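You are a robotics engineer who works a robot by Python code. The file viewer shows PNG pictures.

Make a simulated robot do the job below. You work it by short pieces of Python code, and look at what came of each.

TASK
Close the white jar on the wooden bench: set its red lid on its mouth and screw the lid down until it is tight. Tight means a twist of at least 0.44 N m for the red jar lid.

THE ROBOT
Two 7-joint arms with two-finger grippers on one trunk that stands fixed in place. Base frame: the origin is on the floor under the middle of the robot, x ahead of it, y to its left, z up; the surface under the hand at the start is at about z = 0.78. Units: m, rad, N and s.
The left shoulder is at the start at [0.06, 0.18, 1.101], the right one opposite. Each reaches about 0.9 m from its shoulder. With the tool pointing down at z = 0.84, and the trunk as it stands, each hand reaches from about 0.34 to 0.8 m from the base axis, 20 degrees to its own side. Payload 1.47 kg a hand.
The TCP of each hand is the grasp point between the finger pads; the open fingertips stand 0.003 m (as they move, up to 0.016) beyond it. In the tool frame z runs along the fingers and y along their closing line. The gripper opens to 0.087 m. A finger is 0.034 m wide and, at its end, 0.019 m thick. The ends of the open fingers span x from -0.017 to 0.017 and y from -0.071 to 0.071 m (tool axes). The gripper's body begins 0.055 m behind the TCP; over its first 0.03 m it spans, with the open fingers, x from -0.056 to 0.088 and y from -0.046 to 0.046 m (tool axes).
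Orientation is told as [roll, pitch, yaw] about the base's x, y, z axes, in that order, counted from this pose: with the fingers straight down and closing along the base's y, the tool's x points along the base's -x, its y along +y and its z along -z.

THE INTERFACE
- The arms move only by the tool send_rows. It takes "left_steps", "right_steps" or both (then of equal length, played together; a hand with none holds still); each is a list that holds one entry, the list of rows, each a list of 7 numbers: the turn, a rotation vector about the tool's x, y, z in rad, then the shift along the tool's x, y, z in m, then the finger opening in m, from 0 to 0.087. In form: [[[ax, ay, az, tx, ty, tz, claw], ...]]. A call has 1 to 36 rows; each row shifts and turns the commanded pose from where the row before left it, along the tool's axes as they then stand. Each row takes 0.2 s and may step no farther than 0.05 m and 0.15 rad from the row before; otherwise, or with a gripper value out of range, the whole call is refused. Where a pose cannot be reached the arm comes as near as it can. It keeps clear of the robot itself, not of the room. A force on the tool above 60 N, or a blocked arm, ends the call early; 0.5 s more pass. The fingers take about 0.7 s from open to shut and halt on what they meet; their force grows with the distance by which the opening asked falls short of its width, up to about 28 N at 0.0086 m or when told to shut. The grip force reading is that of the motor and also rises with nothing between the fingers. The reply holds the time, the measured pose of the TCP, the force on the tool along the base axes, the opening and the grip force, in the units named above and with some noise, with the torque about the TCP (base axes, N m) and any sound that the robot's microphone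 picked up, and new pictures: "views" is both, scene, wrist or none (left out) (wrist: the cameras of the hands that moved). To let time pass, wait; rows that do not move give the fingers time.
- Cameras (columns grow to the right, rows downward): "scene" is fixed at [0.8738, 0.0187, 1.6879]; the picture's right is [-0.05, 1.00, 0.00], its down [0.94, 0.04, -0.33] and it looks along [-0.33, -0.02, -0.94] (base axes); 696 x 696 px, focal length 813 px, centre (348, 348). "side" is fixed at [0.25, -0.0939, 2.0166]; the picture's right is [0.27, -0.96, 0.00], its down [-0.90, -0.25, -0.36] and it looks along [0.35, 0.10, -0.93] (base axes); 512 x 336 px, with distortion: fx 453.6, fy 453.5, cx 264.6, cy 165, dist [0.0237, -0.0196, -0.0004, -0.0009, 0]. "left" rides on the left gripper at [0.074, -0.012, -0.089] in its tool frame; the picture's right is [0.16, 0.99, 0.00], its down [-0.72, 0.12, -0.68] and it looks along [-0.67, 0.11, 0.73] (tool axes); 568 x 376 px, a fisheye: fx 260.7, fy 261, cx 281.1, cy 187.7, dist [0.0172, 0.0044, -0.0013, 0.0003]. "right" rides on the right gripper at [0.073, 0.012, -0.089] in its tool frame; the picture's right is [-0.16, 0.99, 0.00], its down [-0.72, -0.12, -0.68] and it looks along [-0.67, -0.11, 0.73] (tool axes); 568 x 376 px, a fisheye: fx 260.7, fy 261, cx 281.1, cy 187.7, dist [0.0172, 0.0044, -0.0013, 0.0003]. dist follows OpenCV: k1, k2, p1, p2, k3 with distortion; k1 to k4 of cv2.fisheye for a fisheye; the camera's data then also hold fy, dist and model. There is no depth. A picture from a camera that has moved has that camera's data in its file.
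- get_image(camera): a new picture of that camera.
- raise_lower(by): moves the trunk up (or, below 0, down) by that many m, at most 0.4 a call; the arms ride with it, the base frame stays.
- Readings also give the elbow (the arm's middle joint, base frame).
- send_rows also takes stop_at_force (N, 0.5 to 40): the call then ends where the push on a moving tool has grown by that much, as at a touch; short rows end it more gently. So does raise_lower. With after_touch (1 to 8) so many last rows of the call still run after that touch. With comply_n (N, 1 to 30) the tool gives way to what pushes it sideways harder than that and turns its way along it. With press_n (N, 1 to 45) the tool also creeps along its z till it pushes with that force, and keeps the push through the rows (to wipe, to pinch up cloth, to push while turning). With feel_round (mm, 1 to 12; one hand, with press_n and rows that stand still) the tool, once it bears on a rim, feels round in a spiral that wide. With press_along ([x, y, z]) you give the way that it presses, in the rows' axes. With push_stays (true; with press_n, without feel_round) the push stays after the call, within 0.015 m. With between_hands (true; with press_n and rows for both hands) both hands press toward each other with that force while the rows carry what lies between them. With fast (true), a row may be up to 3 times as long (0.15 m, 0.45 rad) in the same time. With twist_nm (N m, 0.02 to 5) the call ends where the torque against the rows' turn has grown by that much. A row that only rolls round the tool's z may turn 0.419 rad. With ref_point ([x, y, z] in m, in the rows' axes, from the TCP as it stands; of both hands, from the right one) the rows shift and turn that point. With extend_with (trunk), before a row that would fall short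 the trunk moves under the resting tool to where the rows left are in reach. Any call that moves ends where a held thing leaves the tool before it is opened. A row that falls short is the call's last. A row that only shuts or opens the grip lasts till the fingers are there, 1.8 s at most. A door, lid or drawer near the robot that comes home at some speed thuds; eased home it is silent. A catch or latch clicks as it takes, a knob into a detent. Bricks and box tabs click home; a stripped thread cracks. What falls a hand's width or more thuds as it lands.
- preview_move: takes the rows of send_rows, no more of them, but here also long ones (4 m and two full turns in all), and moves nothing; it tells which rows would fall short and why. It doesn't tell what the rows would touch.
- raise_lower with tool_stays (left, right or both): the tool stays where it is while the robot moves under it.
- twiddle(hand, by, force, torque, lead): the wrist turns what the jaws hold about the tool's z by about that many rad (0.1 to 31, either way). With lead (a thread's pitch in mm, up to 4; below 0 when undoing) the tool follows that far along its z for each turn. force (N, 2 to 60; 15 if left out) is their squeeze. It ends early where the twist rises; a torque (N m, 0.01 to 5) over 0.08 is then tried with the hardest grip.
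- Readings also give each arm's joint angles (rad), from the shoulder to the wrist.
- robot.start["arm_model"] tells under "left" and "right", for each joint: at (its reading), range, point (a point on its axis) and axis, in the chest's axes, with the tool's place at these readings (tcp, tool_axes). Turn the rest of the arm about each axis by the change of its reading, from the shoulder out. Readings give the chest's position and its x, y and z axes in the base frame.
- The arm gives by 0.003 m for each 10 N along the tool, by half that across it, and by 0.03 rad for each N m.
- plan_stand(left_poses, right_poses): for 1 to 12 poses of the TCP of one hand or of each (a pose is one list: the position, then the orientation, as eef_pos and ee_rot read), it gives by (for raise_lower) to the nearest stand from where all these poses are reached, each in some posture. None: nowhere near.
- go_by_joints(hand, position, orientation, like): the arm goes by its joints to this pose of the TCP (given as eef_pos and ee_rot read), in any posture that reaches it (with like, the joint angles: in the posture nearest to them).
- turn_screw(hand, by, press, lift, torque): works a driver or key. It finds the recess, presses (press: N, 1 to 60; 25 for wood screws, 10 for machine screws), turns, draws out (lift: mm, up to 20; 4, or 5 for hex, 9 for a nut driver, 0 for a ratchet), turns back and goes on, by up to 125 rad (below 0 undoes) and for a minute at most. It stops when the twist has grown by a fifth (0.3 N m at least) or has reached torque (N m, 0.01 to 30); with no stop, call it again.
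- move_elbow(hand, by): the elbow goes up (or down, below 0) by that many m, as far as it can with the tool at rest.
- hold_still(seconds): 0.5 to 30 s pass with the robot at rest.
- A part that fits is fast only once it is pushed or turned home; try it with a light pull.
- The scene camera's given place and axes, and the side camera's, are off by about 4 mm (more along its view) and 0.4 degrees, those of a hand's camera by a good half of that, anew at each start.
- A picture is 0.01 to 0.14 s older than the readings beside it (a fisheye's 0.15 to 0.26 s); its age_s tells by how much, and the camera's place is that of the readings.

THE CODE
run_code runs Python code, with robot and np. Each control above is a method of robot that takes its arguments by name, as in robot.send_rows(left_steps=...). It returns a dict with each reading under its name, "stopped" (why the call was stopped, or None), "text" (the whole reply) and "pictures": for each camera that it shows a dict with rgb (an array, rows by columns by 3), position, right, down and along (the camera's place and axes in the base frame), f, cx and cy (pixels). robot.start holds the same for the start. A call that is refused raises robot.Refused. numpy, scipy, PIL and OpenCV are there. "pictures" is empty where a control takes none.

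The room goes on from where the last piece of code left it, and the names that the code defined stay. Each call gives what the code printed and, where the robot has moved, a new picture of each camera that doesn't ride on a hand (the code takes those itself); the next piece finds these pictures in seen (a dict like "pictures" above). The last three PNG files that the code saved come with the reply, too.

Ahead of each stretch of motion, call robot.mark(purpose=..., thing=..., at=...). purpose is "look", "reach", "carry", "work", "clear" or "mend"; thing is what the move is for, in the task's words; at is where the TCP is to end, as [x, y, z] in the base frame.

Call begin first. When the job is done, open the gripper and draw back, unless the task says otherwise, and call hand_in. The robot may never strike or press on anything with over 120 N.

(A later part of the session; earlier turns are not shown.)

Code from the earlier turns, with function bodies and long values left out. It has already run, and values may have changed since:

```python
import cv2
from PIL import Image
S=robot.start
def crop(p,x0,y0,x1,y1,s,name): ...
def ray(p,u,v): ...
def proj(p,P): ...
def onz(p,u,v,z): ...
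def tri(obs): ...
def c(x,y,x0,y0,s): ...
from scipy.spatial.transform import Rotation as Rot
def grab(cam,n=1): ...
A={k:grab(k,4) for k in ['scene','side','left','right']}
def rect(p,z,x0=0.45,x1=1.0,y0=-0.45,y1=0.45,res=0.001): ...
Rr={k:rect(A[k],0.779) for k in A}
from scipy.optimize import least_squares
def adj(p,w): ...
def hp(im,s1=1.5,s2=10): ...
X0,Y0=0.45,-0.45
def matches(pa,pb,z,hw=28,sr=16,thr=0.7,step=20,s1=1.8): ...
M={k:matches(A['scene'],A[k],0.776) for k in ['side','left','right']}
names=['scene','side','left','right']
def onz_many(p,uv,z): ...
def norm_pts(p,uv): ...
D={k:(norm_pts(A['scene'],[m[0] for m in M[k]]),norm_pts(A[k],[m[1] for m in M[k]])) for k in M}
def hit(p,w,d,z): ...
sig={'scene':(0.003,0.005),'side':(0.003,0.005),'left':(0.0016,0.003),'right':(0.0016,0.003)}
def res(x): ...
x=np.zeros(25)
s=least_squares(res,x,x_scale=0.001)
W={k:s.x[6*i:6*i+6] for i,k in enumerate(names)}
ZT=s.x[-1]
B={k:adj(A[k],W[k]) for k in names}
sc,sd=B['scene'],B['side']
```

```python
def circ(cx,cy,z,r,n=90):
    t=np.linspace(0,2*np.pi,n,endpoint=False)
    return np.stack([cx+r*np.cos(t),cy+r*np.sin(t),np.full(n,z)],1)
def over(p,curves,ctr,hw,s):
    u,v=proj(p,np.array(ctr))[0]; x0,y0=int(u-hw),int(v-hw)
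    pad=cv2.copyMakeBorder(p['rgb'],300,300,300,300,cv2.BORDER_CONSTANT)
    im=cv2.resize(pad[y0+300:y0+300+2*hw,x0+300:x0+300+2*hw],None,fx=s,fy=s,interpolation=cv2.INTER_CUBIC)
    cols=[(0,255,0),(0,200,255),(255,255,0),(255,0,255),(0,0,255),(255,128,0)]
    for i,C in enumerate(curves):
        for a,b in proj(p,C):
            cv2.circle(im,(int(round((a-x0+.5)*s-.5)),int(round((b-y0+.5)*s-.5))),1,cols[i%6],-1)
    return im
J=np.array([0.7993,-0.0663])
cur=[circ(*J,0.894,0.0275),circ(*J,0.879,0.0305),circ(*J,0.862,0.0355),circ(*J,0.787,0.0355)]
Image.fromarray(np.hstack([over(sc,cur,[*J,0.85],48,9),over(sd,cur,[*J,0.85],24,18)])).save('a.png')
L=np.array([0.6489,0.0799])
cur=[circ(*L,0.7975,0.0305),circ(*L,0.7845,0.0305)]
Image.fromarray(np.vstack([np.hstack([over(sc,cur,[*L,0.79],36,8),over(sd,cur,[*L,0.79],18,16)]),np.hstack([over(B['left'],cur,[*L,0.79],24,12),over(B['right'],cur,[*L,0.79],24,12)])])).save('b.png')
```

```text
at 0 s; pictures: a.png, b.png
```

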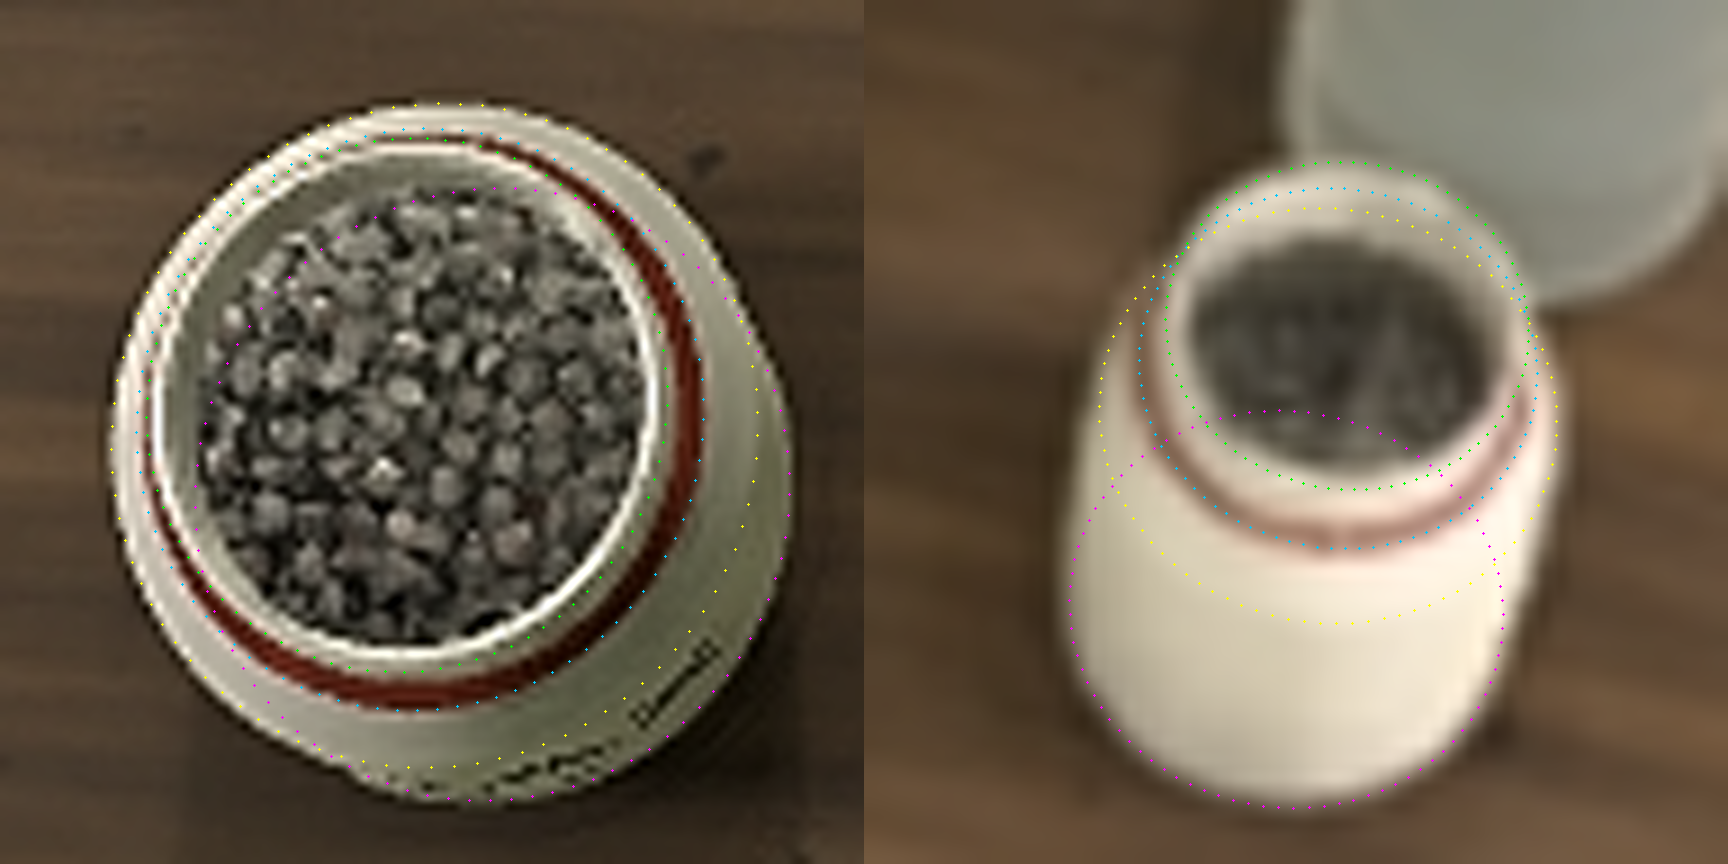

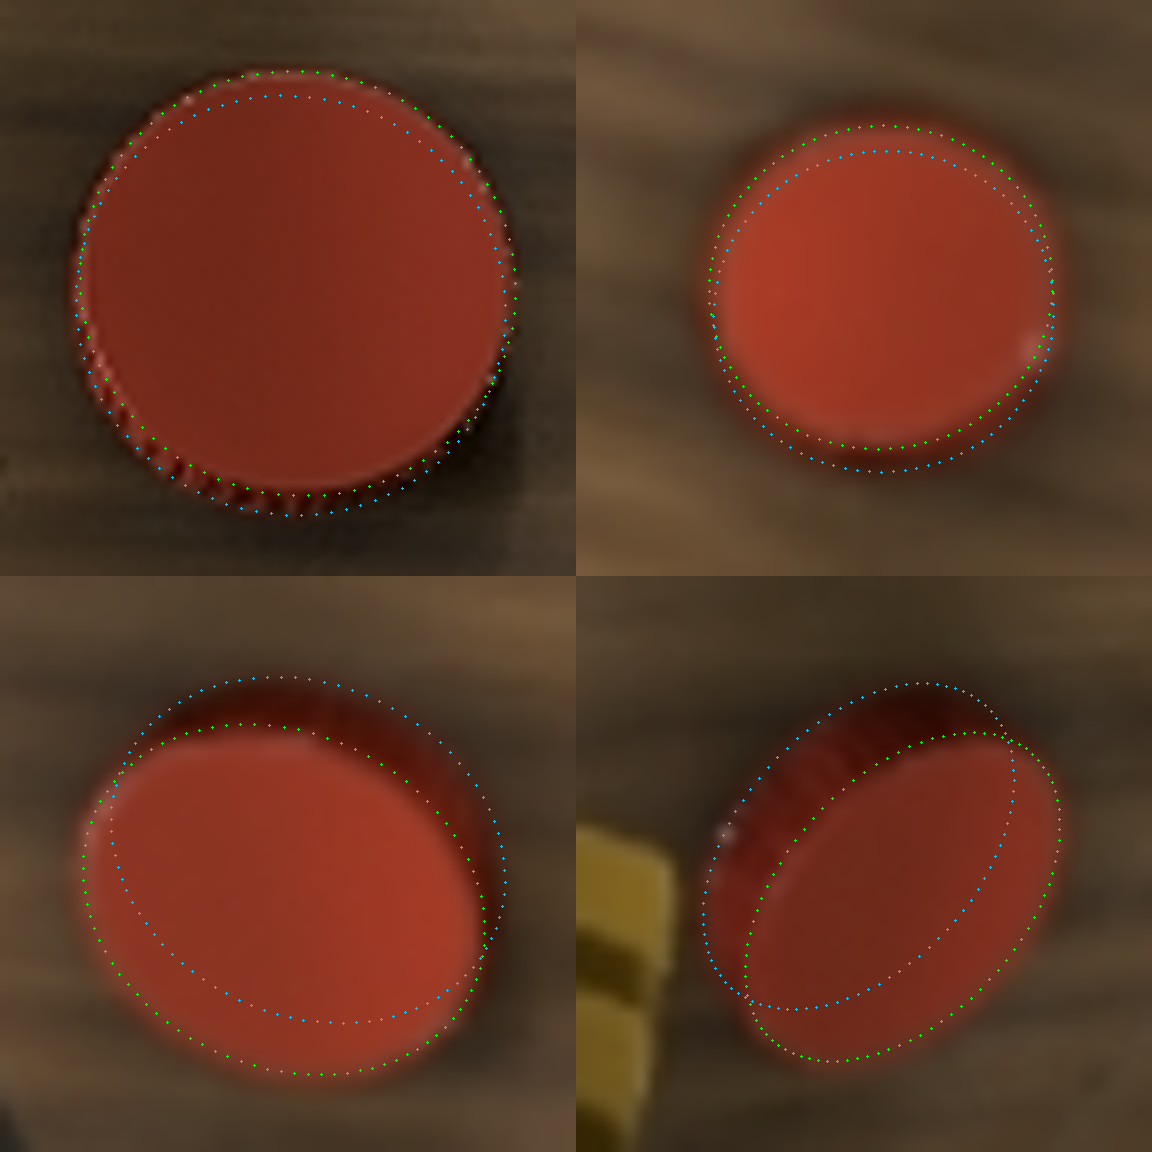

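```python
R0=np.diag([-1.,1,-1])
def Rtool(rpy): return Rot.from_euler('xyz',rpy).as_matrix()@R0
def pose(r,h): return np.array(r[h+'_eef_pos']),Rtool(r[h+'_ee_rot'])
def on_toolplane(p,r,h,u,v,x=0.017):
    o,d=ray(p,u,v);t,R=pose(r,h);o=R.T@(o-t);d=R.T@d
    return o+d*(x-o[0])/d[0]
for uv in [(292,260),(335,335),(380,412),(425,492),(818,330),(780,392),(745,452),(708,513),(187,295),(905,385),(235,585),(868,620)]:
    print(uv,on_toolplane(A['left'],S,'left',*c(*uv,0,0,2)).round(4))
crop(A['left'],80,110,260,340,4,'a.png')
crop(A['left'],320,140,480,350,4,'b.png')
```

```text
(292, 260) [ 0.017  -0.0595  0.0003]
(335, 335) [ 0.017  -0.0415 -0.0222]
(380, 412) [ 0.017  -0.0291 -0.0382]
(425, 492) [ 0.017 -0.02  -0.051]
(818, 330) [ 0.017   0.0576 -0.0003]
(780, 392) [ 0.017   0.039  -0.0234]
(745, 452) [ 0.017   0.0274 -0.0387]
(708, 513) [ 0.017   0.0186 -0.0506]
(187, 295) [ 0.017  -0.0775 -0.0149]
(905, 385) [ 0.017   0.0763 -0.0157]
(235, 585) [ 0.017  -0.0408 -0.0684]
(868, 620) [ 0.017   0.0407 -0.0683]
at 0 s; pictures: a.png, b.png
```

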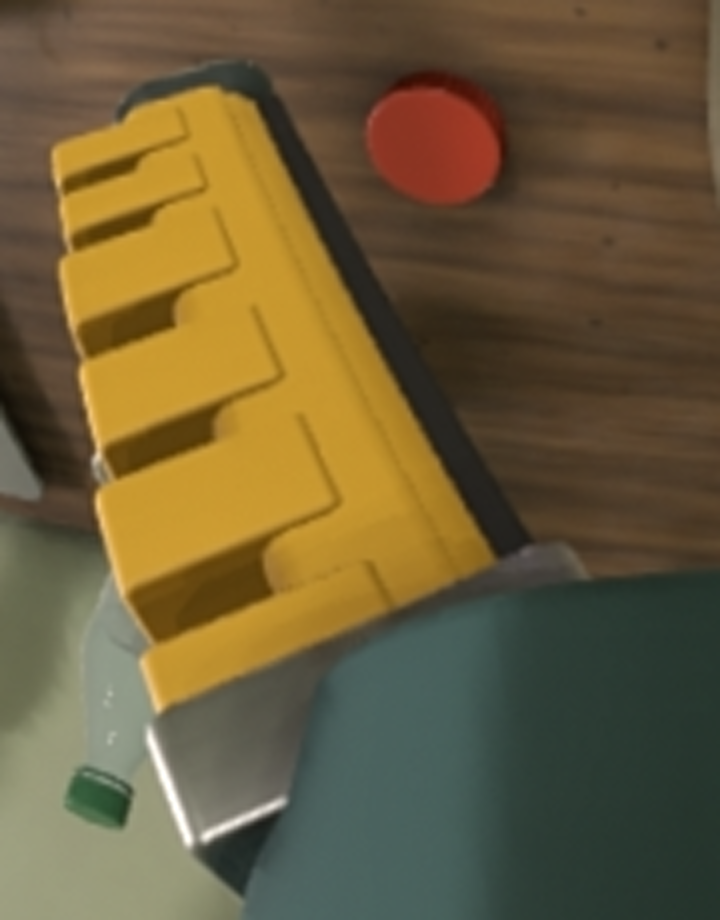

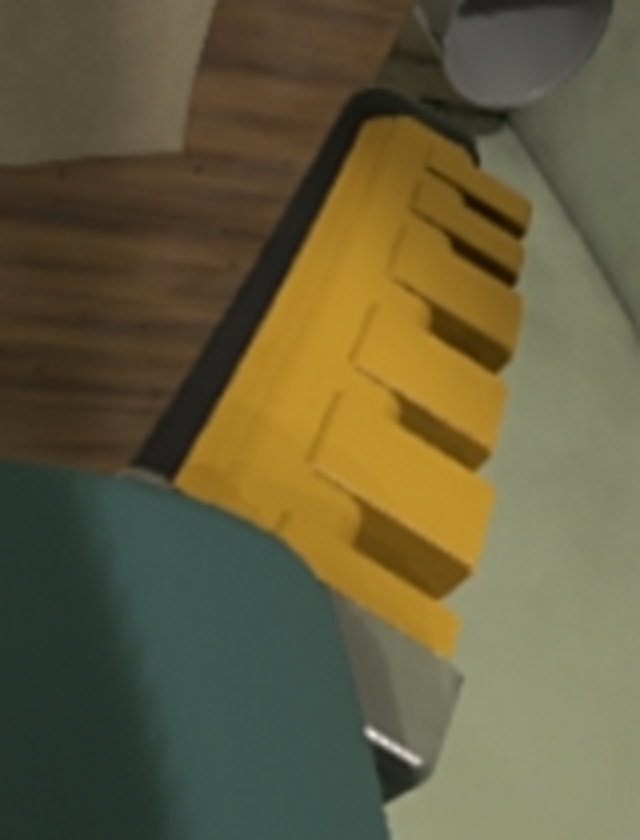

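```python
AM=S['arm_model'];CH=np.array(S['chest position'])
def fk(h,q,ch=CH):
    m=AM[h];T=np.eye(4);pts=[];axs=[]
    for i in range(7):
        p=np.array(m['point'][i]);a=np.array(m['axis'][i]);a=a/np.linalg.norm(a)
        pts.append(T[:3,:3]@p+T[:3,3]+ch);axs.append(T[:3,:3]@a)
        R=Rot.from_rotvec(a*(q[i]-m['at'][i])).as_matrix();Ti=np.eye(4);Ti[:3,:3]=R;Ti[:3,3]=p-R@p
        T=T@Ti
    return T[:3,:3]@np.array(m['tcp'])+T[:3,3]+ch,T[:3,:3]@np.array(m['tool_axes']).T,np.array(pts),np.array(axs)
def ik(h,p,R,q0,ey=None,w=0.01):
    rg=np.array(AM[h]['range'])
    def f(q):
        t,Q,pts,_=fk(h,q)
        r=[(t-p)*10,Rot.from_matrix(Q@R.T).as_rotvec()*3,(q-q0)*w]
        if ey is not None: r.append([(pts[3][1]-ey)*1.0])
        return np.concatenate(r)
    s=least_squares(f,np.clip(q0,rg[:,0]+.02,rg[:,1]-.02),bounds=(rg[:,0]+.01,rg[:,1]-.01))
    t,Q,pts,axs=fk(h,s.x)
    return s.x,np.linalg.norm(t-p)+0.1*np.linalg.norm(Rot.from_matrix(Q@R.T).as_rotvec()),pts,axs
def Rside(psi):
    z=np.array([np.cos(psi),np.sin(psi),0]);x=np.array([0,0,1.]);return np.stack([x,np.cross(z,x),z],1)
def Rdown(psi): return Rtool([0,0,psi])
np.set_printoptions(precision=3,suppress=True,linewidth=170)
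qR=np.array(S['right_joint angles']);qL=np.array(S['left_joint angles'])
for name,Jp in [('pick',J),('work',np.array([0.68,0.04]))]:
  for psi in np.radians([10,25,40]):
    R=Rside(psi);p=np.array([*Jp,0.851])-0.012*R[:,2]
    for ey in [-0.22,-0.35]:
      for seed in [[0,-0.8,2.8],[0,-0.8,-2.8],[2.5,0.8,0],[-2.5,0.8,0]]:
        q0=qR.copy();q0[4:]=seed
        q,e,pts,axs=ik('right',p,R,q0,ey,0.002)
        if e<0.002 and abs(pts[3][1]-ey)<0.02: print(name,round(np.degrees(psi)),q,'elb',pts[3],'ax6',axs[5])
```

```text
pick 10 [ 0.101  1.391  0.119  1.329 -0.268 -1.073  2.791] elb [ 0.424 -0.22   1.116] ax6 [-0.163  0.925  0.343]
pick 10 [ 0.13   1.395  0.163  1.329  2.852  1.065 -0.383] elb [ 0.423 -0.228  1.111] ax6 [ 0.161 -0.913 -0.374]
pick 25 [ 0.078  1.374 -0.047  1.273  2.543  1.024 -0.006] elb [ 0.423 -0.22   1.122] ax6 [ 0.423 -0.906 -0.006]
pick 25 [ 0.677  1.709  1.04   1.274 -1.041 -0.449  2.386] elb [ 0.36  -0.343  0.967] ax6 [-0.307  0.659  0.686]
pick 25 [ 0.677  1.709  1.039  1.274  2.101  0.45  -0.756] elb [ 0.36  -0.343  0.967] ax6 [ 0.307 -0.659 -0.686]
pick 40 [ 0.078  1.412 -0.175  1.117 -0.946 -1.065 -2.8  ] elb [ 0.424 -0.22   1.108] ax6 [-0.606  0.722 -0.335]
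pick 40 [ 0.078  1.412 -0.175  1.117  2.196  1.065  0.341] elb [ 0.424 -0.22   1.108] ax6 [ 0.606 -0.722  0.335]
pick 40 [ 0.665  1.692  1.042  1.117 -2.073 -0.365 -2.865] elb [ 0.363 -0.342  0.974] ax6 [-0.618  0.737 -0.273]
pick 40 [0.666 1.693 1.044 1.117 1.065 0.364 0.278] elb [ 0.363 -0.342  0.973] ax6 [ 0.618 -0.737  0.274]
pick 40 [ 0.671  1.703  1.062  1.117 -2.11  -0.354 -2.846] elb [ 0.361 -0.342  0.97 ] ax6 [-0.615  0.733 -0.291]
work 10 [ 0.146  1.444  0.404  1.693 -0.215 -1.401  2.409] elb [ 0.424 -0.22   1.098] ax6 [-0.129  0.732  0.669]
work 25 [ 0.096  1.35   0.219  1.703 -0.435 -1.249  2.666] elb [ 0.423 -0.22   1.132] ax6 [-0.376  0.806  0.458]
work 25 [ 0.096  1.35   0.219  1.703  2.707  1.249 -0.475] elb [ 0.423 -0.22   1.132] ax6 [ 0.376 -0.806 -0.458]
work 25 [ 0.709  1.789  0.986  1.703 -0.69  -0.789  1.864] elb [ 0.347 -0.338  0.937] ax6 [-0.122  0.262  0.957]
work 25 [ 0.709  1.789  0.986  1.703  2.452  0.79  -1.278] elb [ 0.347 -0.338  0.937] ax6 [ 0.122 -0.262 -0.957]
work 40 [ 0.069  1.311  0.078  1.639 -0.748 -1.154  2.945] elb [ 0.421 -0.22   1.146] ax6 [-0.63   0.751  0.195]
work 40 [ 0.069  1.311  0.078  1.639  2.394  1.155 -0.196] elb [ 0.421 -0.22   1.146] ax6 [ 0.63  -0.751 -0.195]
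work 40 [ 0.628  1.581  0.804  1.639 -0.993 -0.632  2.4  ] elb [ 0.371 -0.35   1.006] ax6 [-0.474  0.565  0.676]
work 40 [ 0.628  1.581  0.804  1.639  2.148  0.632 -0.742] elb [ 0.371 -0.35   1.006] ax6 [ 0.474 -0.565 -0.676]
at 0 s; pictures: none, as the robot has not moved
```

```python
def hand_spheres(t,R,w=0.087,side=1):
    al=np.interp(w,[0,0.05,0.087],[0,0.367,0.656]);s=[]
    for sg in (1,-1):
        for d in (0.03,0.05,0.068,0.085):
            for xx in (-0.008,0.008):
                s.append([xx,sg*(0.012+d*np.sin(al)-0.002*np.cos(al)),-0.0774+d*np.cos(al),0.012])
    s+= [[0,0,-0.085,0.036],[0,0,-0.125,0.04],[0,0,-0.16,0.04],[0,0,-0.192,0.058],[-0.04,0,-0.072,0.018],[-0.04,0,-0.095,0.018],[0.074,0.012*side,-0.089,0.017],[0.055,0.008*side,-0.115,0.01]]
    s=np.array(s);return np.c_[s[:,:3]@R.T+t,s[:,3]]
def arm_spheres(h,q,w=0.087):
    t,R,pts,_=fk(h,q);s=hand_spheres(t,R,w,1 if h=='right' else -1)
    fa=[np.r_[pts[5]+(pts[3]-pts[5])*k,0.05] for k in np.linspace(0.15,1,7)]
    return np.vstack([s,fa])
OB={'mill':(0.596,-0.276,0.033,0.90),'bottle':(0.898,-0.080,0.040,1.035),'jar':(J[0],J[1],0.036,0.895)}
def clear(s):
    out={'table':np.min(np.where(s[:,0]>0.42,s[:,2]-s[:,3]-0.785,1))}
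    for k,(x,y,r,z) in OB.items():
        dr=np.maximum(np.hypot(s[:,0]-x,s[:,1]-y)-r,0);dz=np.maximum(s[:,2]-z,0)
        out[k]=np.min(np.hypot(dr,dz)-s[:,3])
    return {k:round(float(v),3) for k,v in out.items()}
PSI=np.radians(8);RJ=Rside(PSI);ZG=0.851
gJ=np.array([*J,ZG])-0.012*RJ[:,2]
preJ=gJ-0.065*RJ[:,2]+[0,0,0.03]
q0=qR.copy();q0[4:]=[-0.3,-1,2.7]
qpre,e,pts,axs=ik('right',preJ,RJ,q0,-0.25,0.002);print(preJ,qpre,e,pts[3],axs[5])
qg,e,pts,axs=ik('right',gJ,RJ,qpre,-0.25,0.002);print(gJ,qg,e,pts[3],axs[5],clear(arm_spheres('right',qg)))
for k in np.linspace(0,1,11):
    q=qR+(qpre-qR)*k;t,R,pts,_=fk('right',q);print(round(k,1),t,R[:,2],clear(arm_spheres('right',q)))
def rpy(R): return Rot.from_matrix(R@R0.T).as_euler('xyz')
print(rpy(RJ),Rtool(rpy(RJ))-RJ)
for p,psi in [([*L,0.80],2.0),([0.68,0.04,0.93],2.2),([0.68,0.04,0.89],2.2)]:
    for ey in (0.2,0.28):
        q0=qL.copy();q0[6]+=psi
        q,e,pts,axs=ik('left',np.array(p),Rdown(psi),q0,ey,0.002);print(p,q,round(e,4),pts[3])
```

```text
[ 0.723 -0.077  0.881] [ 0.144  1.243  0.171  1.67  -0.219 -1.26   2.687] 2.564009682422398e-07 [ 0.414 -0.25   1.162] [-0.125  0.89   0.439]
[ 0.787 -0.068  0.851] [ 0.22   1.425  0.32   1.329 -0.314 -1.053  2.61 ] 1.797228676191691e-07 [ 0.42  -0.25   1.093] [-0.12   0.854  0.507] {'table': 0.008, 'mill': 0.064, 'bottle': 0.071, 'jar': 0.015}
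0.0 [ 0.463 -0.264  1.023] [-0. -0. -1.] {'table': 0.236, 'mill': 0.156, 'bottle': 0.383, 'jar': 0.336}
0.1 [ 0.512 -0.241  0.999] [ 0.151  0.046 -0.987] {'table': 0.206, 'mill': 0.11, 'bottle': 0.328, 'jar': 0.27}
0.2 [ 0.558 -0.214  0.977] [ 0.296  0.103 -0.95 ] {'table': 0.174, 'mill': 0.067, 'bottle': 0.269, 'jar': 0.212}
0.3 [ 0.6   -0.187  0.958] [ 0.432  0.165 -0.887] {'table': 0.142, 'mill': 0.033, 'bottle': 0.219, 'jar': 0.165}
0.4 [ 0.636 -0.16   0.941] [ 0.557  0.224 -0.8  ] {'table': 0.114, 'mill': 0.034, 'bottle': 0.179, 'jar': 0.129}
0.5 [ 0.666 -0.135  0.927] [ 0.669  0.273 -0.691] {'table': 0.091, 'mill': 0.075, 'bottle': 0.15, 'jar': 0.102}
0.6 [ 0.69  -0.113  0.915] [ 0.767  0.304 -0.565] {'table': 0.074, 'mill': 0.071, 'bottle': 0.13, 'jar': 0.084}
0.7 [ 0.709 -0.095  0.906] [ 0.85   0.31  -0.427] {'table': 0.064, 'mill': 0.074, 'bottle': 0.118, 'jar': 0.068}
0.8 [ 0.72  -0.083  0.897] [ 0.916  0.285 -0.282] {'table': 0.063, 'mill': 0.067, 'bottle': 0.116, 'jar': 0.056}
0.9 [ 0.725 -0.077  0.89 ] [ 0.964  0.228 -0.137] {'table': 0.059, 'mill': 0.075, 'bottle': 0.122, 'jar': 0.051}
1.0 [ 0.723 -0.077  0.881] [ 0.99   0.139 -0.   ] {'table': 0.038, 'mill': 0.09, 'bottle': 0.134, 'jar': 0.059}
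solution.py:74: UserWarning: Gimbal lock detected. Setting third angle to zero since it is not possible to uniquely determine all angles.
[3.002 1.571 0.   ] [[-0. -0.  0.]
 [-0.  0. -0.]
 [ 0.  0.  0.]]
[np.float64(0.6489), np.float64(0.0799), 0.8] [-0.033  1.187  0.108  1.28  -0.64   0.815  2.553] 0.0 [0.411 0.2   1.201]
[np.float64(0.6489), np.float64(0.0799), 0.8] [ 0.308  1.332  0.73   1.28  -1.287  1.131  2.816] 0.0 [0.411 0.28  1.126]
[0.68, 0.04, 0.93] [-0.034  1.116  0.377  1.104 -0.752  1.166  2.803] 0.0 [0.402 0.2   1.229]
[0.68, 0.04, 0.93] [ 0.259  1.383  1.148  1.104 -1.453  1.536  2.992] 0.0004 [0.418 0.253 1.129]
[0.68, 0.04, 0.89] [-0.011  1.176  0.378  1.105 -0.792  1.113  2.82 ] 0.0 [0.41  0.2   1.207]
[0.68, 0.04, 0.89] [ 0.269  1.423  1.096  1.104 -1.465  1.47   2.992] 0.0005 [0.419 0.253 1.112]
at 0 s; pictures: none, as the robot has not moved
```

```python
import warnings;warnings.filterwarnings('ignore')
preJ=gJ-0.065*RJ[:,2]+[0,0,0.045]
qpre,e,pts,axs=ik('right',preJ,RJ,qpre,-0.24,0.002)
print(qpre,min(clear(arm_spheres('right',qR+(qpre-qR)*k))['mill'] for k in np.linspace(0,1,41)))
robot.mark(purpose='reach',thing='white jar',at=gJ.tolist())
r=robot.go_by_joints(hand='right',position=preJ.tolist(),orientation=[float(np.pi),float(np.pi/2),float(PSI)] if np.allclose(Rtool([np.pi,np.pi/2,PSI]),RJ,atol=1e-6) else rpy(RJ).tolist(),like=qpre.tolist())
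print(r['text'])
R1=grab('right',3);r1=r
crop(R1,0,0,568,376,2,'a.png')
```

```text
[ 0.095  1.201  0.123  1.695 -0.184 -1.259  2.727] 0.03
time: 3.8
left_eef_pos: [0.4608, 0.2106, 1.0687]
left_ee_rot: [-0.001, -0.001, 0.001]
left_force: [1.1, 0.3, 0.2]
left_ft_torque: [-0.02, -0.01, -0.02]
left_width: 0.0868
left_grasp_force: 0.0
left_joint angles: [-0.077, 0.229, -0.014, 2.035, -0.431, 0.946, 0.33]
left_elbow: [0.1803, 0.2906, 1.4313]
right_eef_pos: [0.7241, -0.0755, 0.8963]
right_ee_rot: [1.112, 1.568, -1.893]
right_force: [0.2, -0.5, 0.4]
right_ft_torque: [0.02, 0.0, 0.0]
right_width: 0.0867
right_grasp_force: 0.1
right_joint angles: [0.134, 1.211, 0.175, 1.691, -0.199, -1.251, 2.679]
right_elbow: [0.4116, -0.2499, 1.1776]
trunk travel left (down, up): [-0.1, 0.13]
chest position: [0.0311, 0.0001, 1.1016]
chest axes: [[1.0, 0.0, 0.0], [0.0, 1.0, -0.0001], [0.0, 0.0001, 1.0]]
at 4 s; pictures: scene, side, a.png
```

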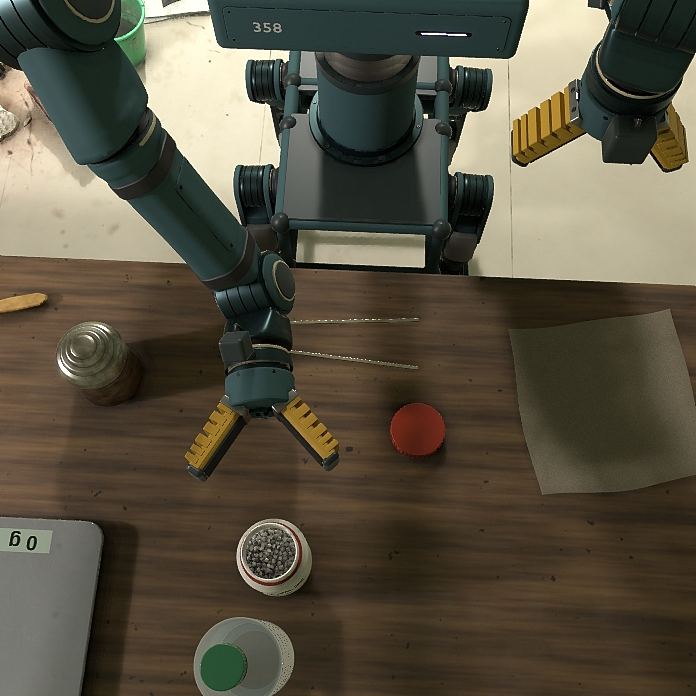

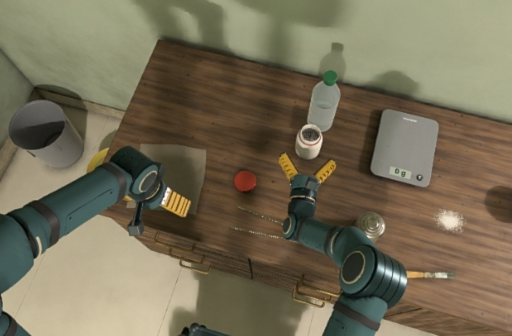

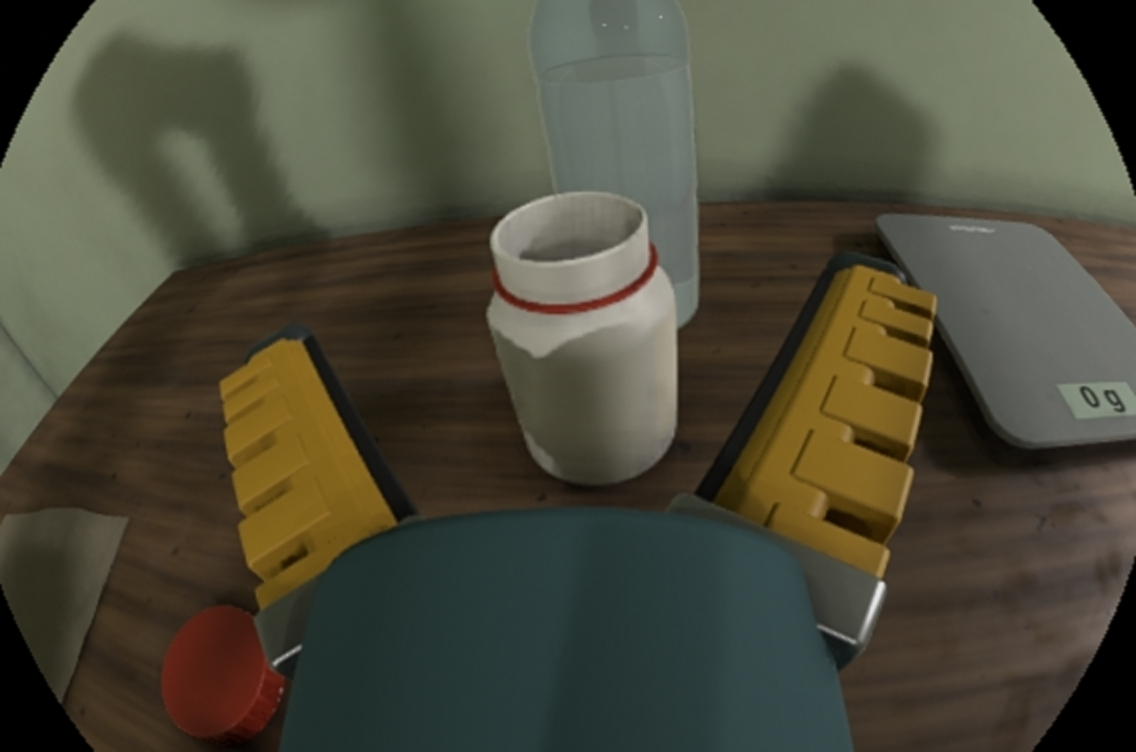

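```python
def camR(p): return np.stack([p['right'],p['down'],p['along']],1)
WM={h:np.r_[camR(A[h]).T@W[h][:3],camR(A[h]).T@W[h][3:]] for h in ('left','right')}
def fix(p,k):
    if k in WM:
        C=camR(p);return adj(p,np.r_[C@WM[k][:3],C@WM[k][3:]])
    return adj(p,W[k])
sc1=grab('scene',3)
cur=[circ(*J,0.894,0.0265),circ(*J,0.879,0.030),circ(*J,0.862,0.036),circ(*J,0.787,0.036)]
Image.fromarray(np.hstack([over(fix(R1,'right'),cur,[*J,0.85],90,5),over(R1,cur,[*J,0.85],90,5)])).save('a.png')
t,R=pose(r1,'right')
def padline(t,R,sg,x=0.017):
    return np.array([t+R@np.array([x,sg*(0.0193+k*0.0392),-0.0508+k*0.0508]) for k in np.linspace(0,1,12)])
Image.fromarray(over(fix(sc1,'scene'),[padline(t,R,1),padline(t,R,-1),np.array([t,t-0.055*R[:,2]])],t-0.03*R[:,2],100,5)).save('b.png')
print(Rot.from_matrix(R@RJ.T).as_rotvec(),t-preJ)
```

```text
[-0.003  0.001 -0.003] [0.001 0.002 0.   ]
at 4 s; pictures: a.png, b.png
```

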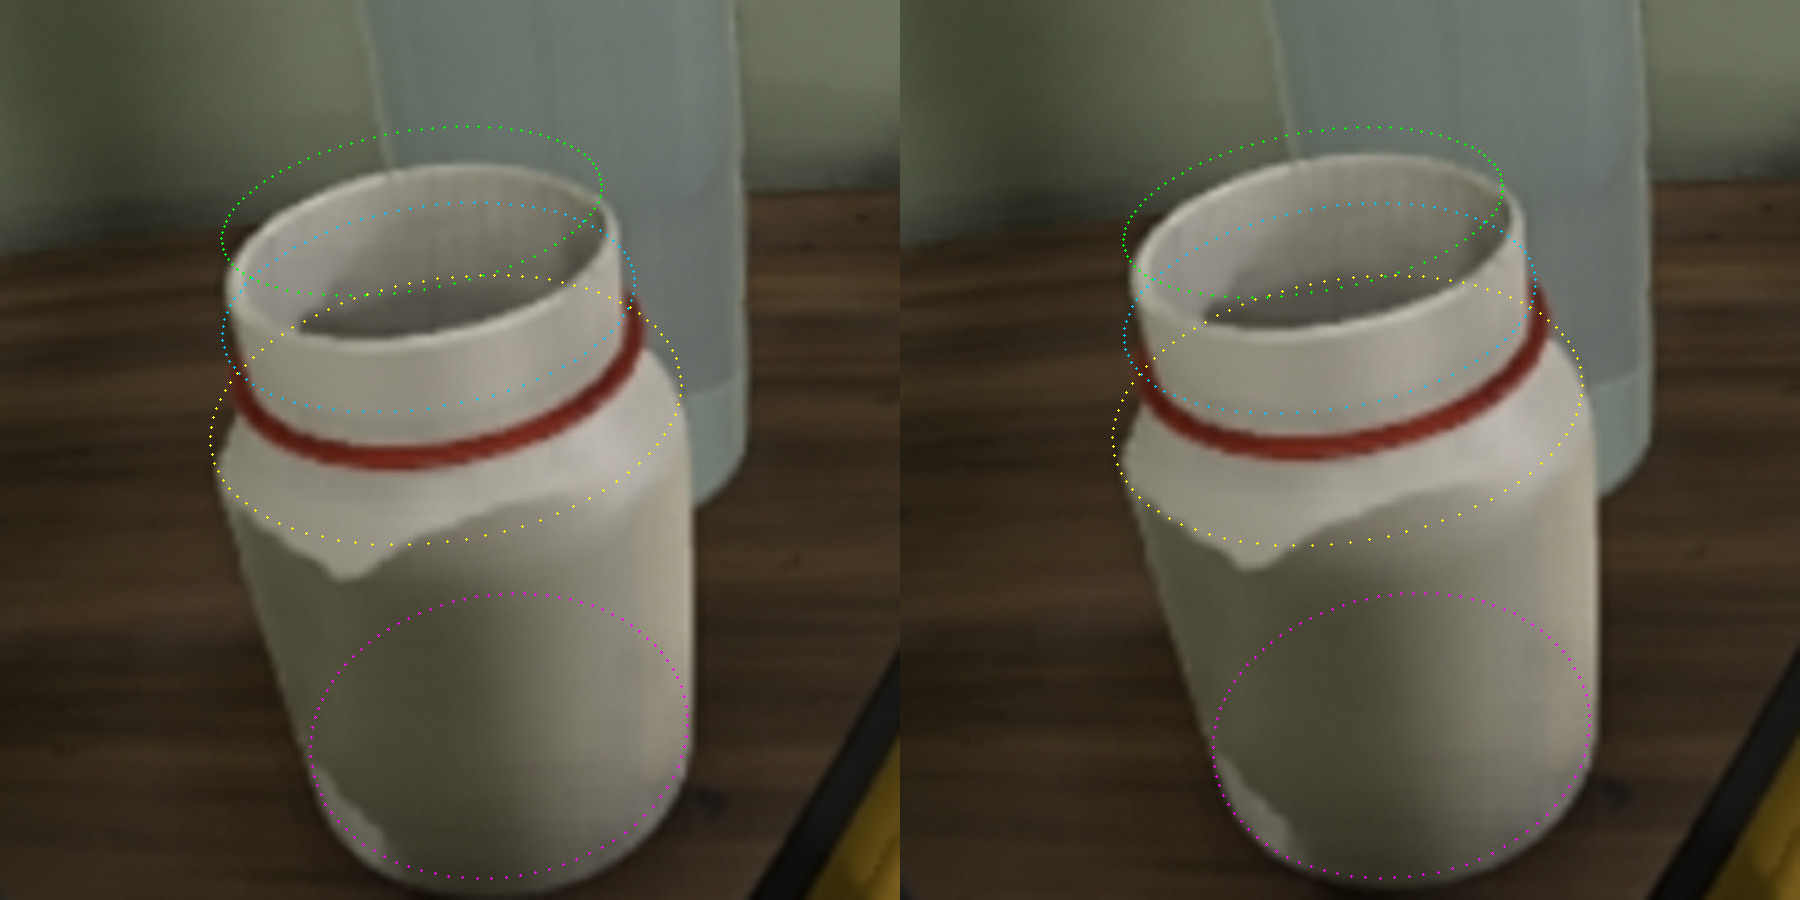

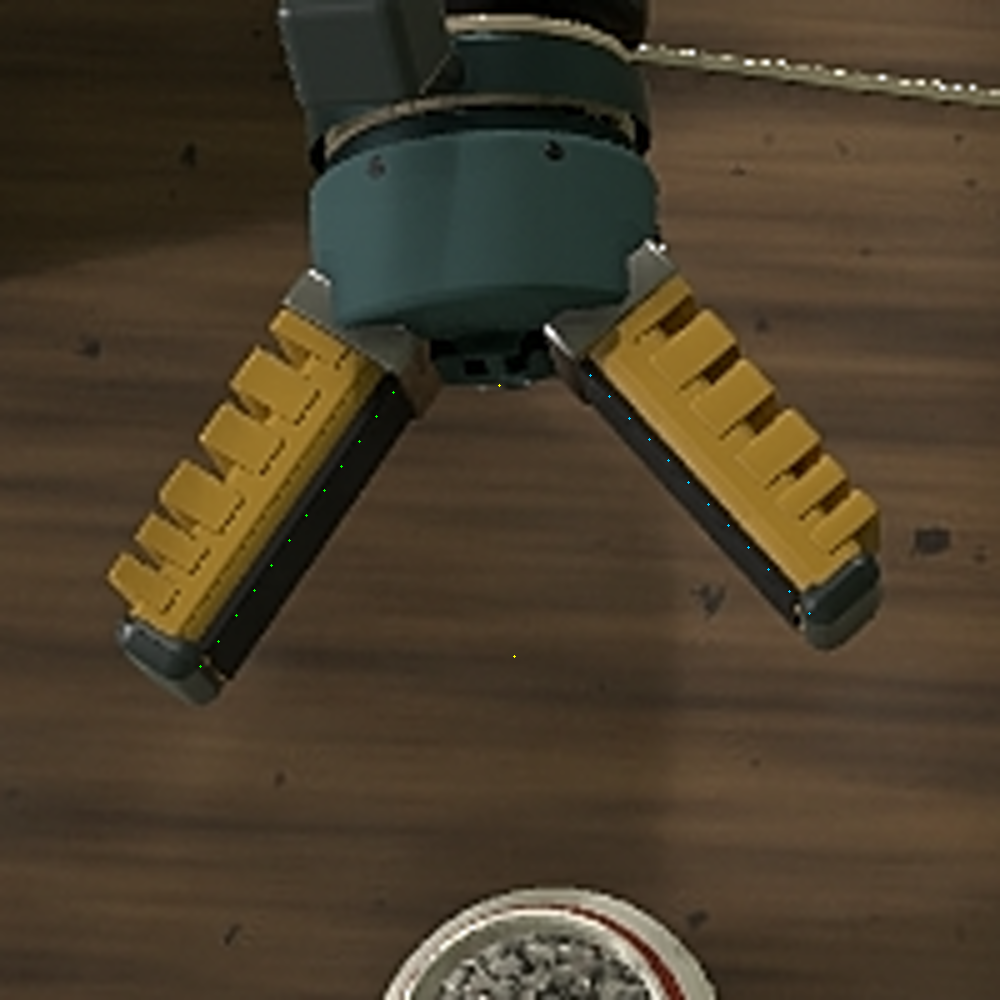

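```python
from scipy.ndimage import map_coordinates
def ridge(p,C,chan=None,sr=3.0,mode='max',idx=None):
    # refine projected closed curve C to a bright ridge or an edge along the normal
    uv=proj(p,C);tn=np.roll(uv,-1,0)-np.roll(uv,1,0);tn/=np.linalg.norm(tn,axis=1)[:,None]
    n=np.c_[tn[:,1],-tn[:,0]];n*=np.sign(((uv-uv.mean(0))*n).sum(1))[:,None]
    g=p['rgb'].astype(float).mean(2) if chan is None else chan
    ss=np.linspace(-sr,sr,61);out=[]
    for i in (range(len(uv)) if idx is None else idx):
        q=uv[i]+ss[:,None]*n[i];v=map_coordinates(g,[q[:,1],q[:,0]],order=3)
        if mode=='fall': v=-np.gradient(v)
        if mode=='rise': v=np.gradient(v)
        k=v.argmax()
        if 0<k<60: out.append(q[k])
    return np.array(out)
def blocked(r,h,p,P,w=0.087):
    s=arm_spheres(h,np.array(r[h+'_joint angles']),w);o=np.array(p['position']);d=P-o;d/=np.linalg.norm(d)
    v=s[:,:3]-o;al=v@d;ok=np.linalg.norm(v,axis=1)>0.03
    return np.any(ok&(al>0)&(np.linalg.norm(v-al[:,None]*d,axis=1)<s[:,3]+0.003))
m1=[m for m in matches(A['scene'],R1,0.781,hw=22,step=14,sr=14) if not blocked(r1,'right',R1,m[2])]
print(len(m1));[print(m[2],m[3]*1000,round(m[4],2)) for m in m1[::max(1,len(m1)//12)]]
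rimR=ridge(R1,circ(J[0],J[1]-0.001,0.8897,0.0260,60),sr=4)
rimS=ridge(B['scene'],circ(*J,0.894,0.0258,60),sr=2)
im=over(R1,[],[*J,0.87],60,7);u,v=proj(R1,np.array([*J,0.87]))[0]
for a,b in rimR: cv2.circle(im,(int((a-int(u-60)+.5)*7),int((b-int(v-60)+.5)*7)),2,(0,255,0),-1)
im2=over(B['scene'],[],[*J,0.87],42,10);u,v=proj(B['scene'],np.array([*J,0.87]))[0]
for a,b in rimS: cv2.circle(im2,(int((a-int(u-42)+.5)*10),int((b-int(v-42)+.5)*10)),2,(0,255,0),-1)
Image.fromarray(np.hstack([im,im2])).save('a.png')
```

```text
124
[0.626 0.174 0.781] [-1.209 -3.586  0.   ] 0.91
[0.654 0.202 0.781] [-1.616 -4.261  0.   ] 0.94
[0.682 0.16  0.781] [-1.735 -6.962  0.   ] 0.93
[0.696 0.202 0.781] [-1.847 -5.961  0.   ] 0.96
[0.71  0.244 0.781] [-0.347 -4.873  0.   ] 0.97
[0.724 0.286 0.781] [ 0.133 -5.953  0.   ] 0.92
[0.738 0.328 0.781] [-0.887 -7.132  0.   ] 0.97
[0.766 0.202 0.781] [-1.157  4.184  0.   ] 0.71
[0.78  0.216 0.781] [-1.271 -3.847  0.   ] 0.79
[0.794 0.02  0.781] [-2.141 -6.58   0.   ] 0.93
[0.808 0.02  0.781] [-2.226 -3.876  0.   ] 0.91
[0.85  0.076 0.781] [-1.898 -7.705  0.   ] 0.94
[0.878 0.076 0.781] [-1.718 -6.857  0.   ] 0.96
at 4 s; pictures: a.png
```

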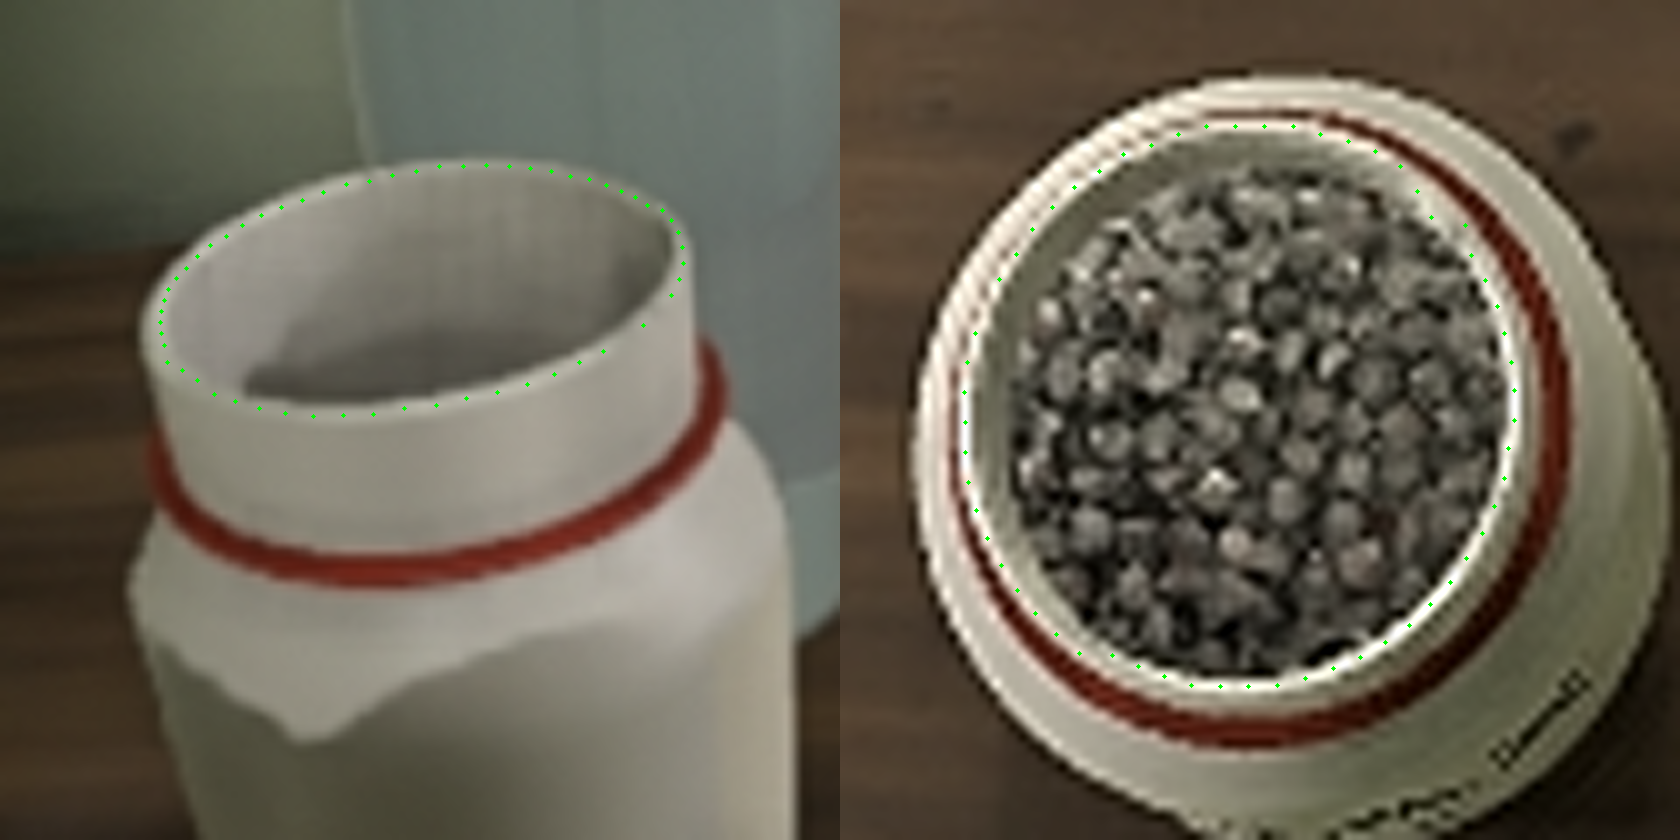

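```python
V={'scene':('scene',A['scene']),'side':('side',A['side']),'L0':('left',A['left']),'R0':('right',A['right']),'R1':('right',R1)}
MM={'side':M['side'],'L0':M['left'],'R0':M['right'],'R1':m1}
CIR=[('R1','mouth',rimR),('scene','mouth',rimS)]
C0={'mouth':[*J,0.889,0.026]}
def solve():
    global W,WM,ZT,WV
    DD={k:(norm_pts(A['scene'],[m[0] for m in MM[k]]),norm_pts(V[k][1],[m[1] for m in MM[k]])) for k in MM}
    CD=[norm_pts(V[v][1],uv) for v,_,uv in CIR]
    hv=[k for k in V if V[k][0] in ('left','right')];cn=list(C0)
    def unpack(x):
        Wc={k:x[6*i:6*i+6] for i,k in enumerate(names)};o=25
        Wn={k:x[o+6*i:o+6*i+6] for i,k in enumerate(hv)};o+=6*len(hv)
        Cs={k:x[o+4*i:o+4*i+4] for i,k in enumerate(cn)}
        Wv={}
        for k,(cam,p) in V.items():
            if k in hv:
                C=camR(p);Wv[k]=np.r_[C@Wc[cam][:3],C@Wc[cam][3:]]+Wn[k]
            else: Wv[k]=Wc[cam]
        return Wc,Wn,Cs,Wv,x[24]
    rob=lambda e:np.sign(e)*np.sqrt(np.log1p(e**2))
    def f(x):
        Wc,Wn,Cs,Wv,z=unpack(x);r=[]
        for k in MM:
            r.append(0.5*rob((hit(A['scene'],Wv['scene'],DD[k][0],z)-hit(V[k][1],Wv[k],DD[k][1],z))[:,:2].ravel()/0.0006))
        for (v,n,_),d in zip(CIR,CD):
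            cc=Cs[n];r.append(rob((np.linalg.norm(hit(V[v][1],Wv[v],d,cc[2])[:,:2]-cc[:2],axis=1)-cc[3])/0.0005))
        for k in names: r+= [Wc[k][:3]/sig[k][0],Wc[k][3:]/sig[k][1]]
        for k in hv: r+=[Wn[k][:3]/0.0003,Wn[k][3:]/0.001]
        return np.concatenate(r)
    x=np.r_[np.zeros(24),0.782,np.zeros(6*len(hv)),np.concatenate([C0[k] for k in cn])];x[1]=-0.004
    s=least_squares(f,x,x_scale=0.001)
    Wc,Wn,Cs,WV,ZT=unpack(s.x)
    W={k:Wc[k] for k in ('scene','side')};WM={k:Wc[k] for k in ('left','right')}
    sdv=np.sqrt(np.diag(np.linalg.inv(s.jac.T@s.jac)))
    print('table',round(ZT,4),round(sdv[24],4));[print(k,Wc[k]*1000) for k in names];[print(k,Cs[k]*1000) for k in Cs]
    for k in MM: print(k,np.median(abs((hit(A['scene'],WV['scene'],DD[k][0],ZT)-hit(V[k][1],WV[k],DD[k][1],ZT))[:,:2]),0)*1000,end='; ')
    return Cs
Cs=solve()
J=Cs['mouth'][:2].copy();ZM=Cs['mouth'][2]
cur=[circ(*J,ZM,0.0268),circ(*J,ZM-0.015,0.0295),circ(*J,ZM-0.031,0.036),circ(*J,ZT+0.003,0.036)]
Image.fromarray(np.hstack([over(adj(R1,WV['R1']),cur,[*J,0.84],90,5),over(adj(A['scene'],WV['scene']),cur,[*J,0.85],45,10)])).save('a.png')
Image.fromarray(over(fix(sc1,'scene'),[padline(t,R,1),padline(t,R,-1),np.array([t,t-0.055*R[:,2]])],t-0.03*R[:,2],100,5)).save('b.png')
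```

```text
table 0.7824 0.0011
scene [-1.552 -2.997 -1.077 -3.553  1.075  0.425]
side [-1.071  0.067 -1.207  0.489 -0.216  2.769]
left [ 1.361 -0.607 -0.167 -3.697  0.505  0.555]
right [-0.569 -1.404  0.511 -3.212 -3.17  -2.453]
mouth [798.227 -66.827 889.925  26.278]
side [0.181 0.364]; L0 [0.363 0.322]; R0 [0.291 0.545]; R1 [0.167 0.373];
at 4 s; pictures: a.png, b.png
```

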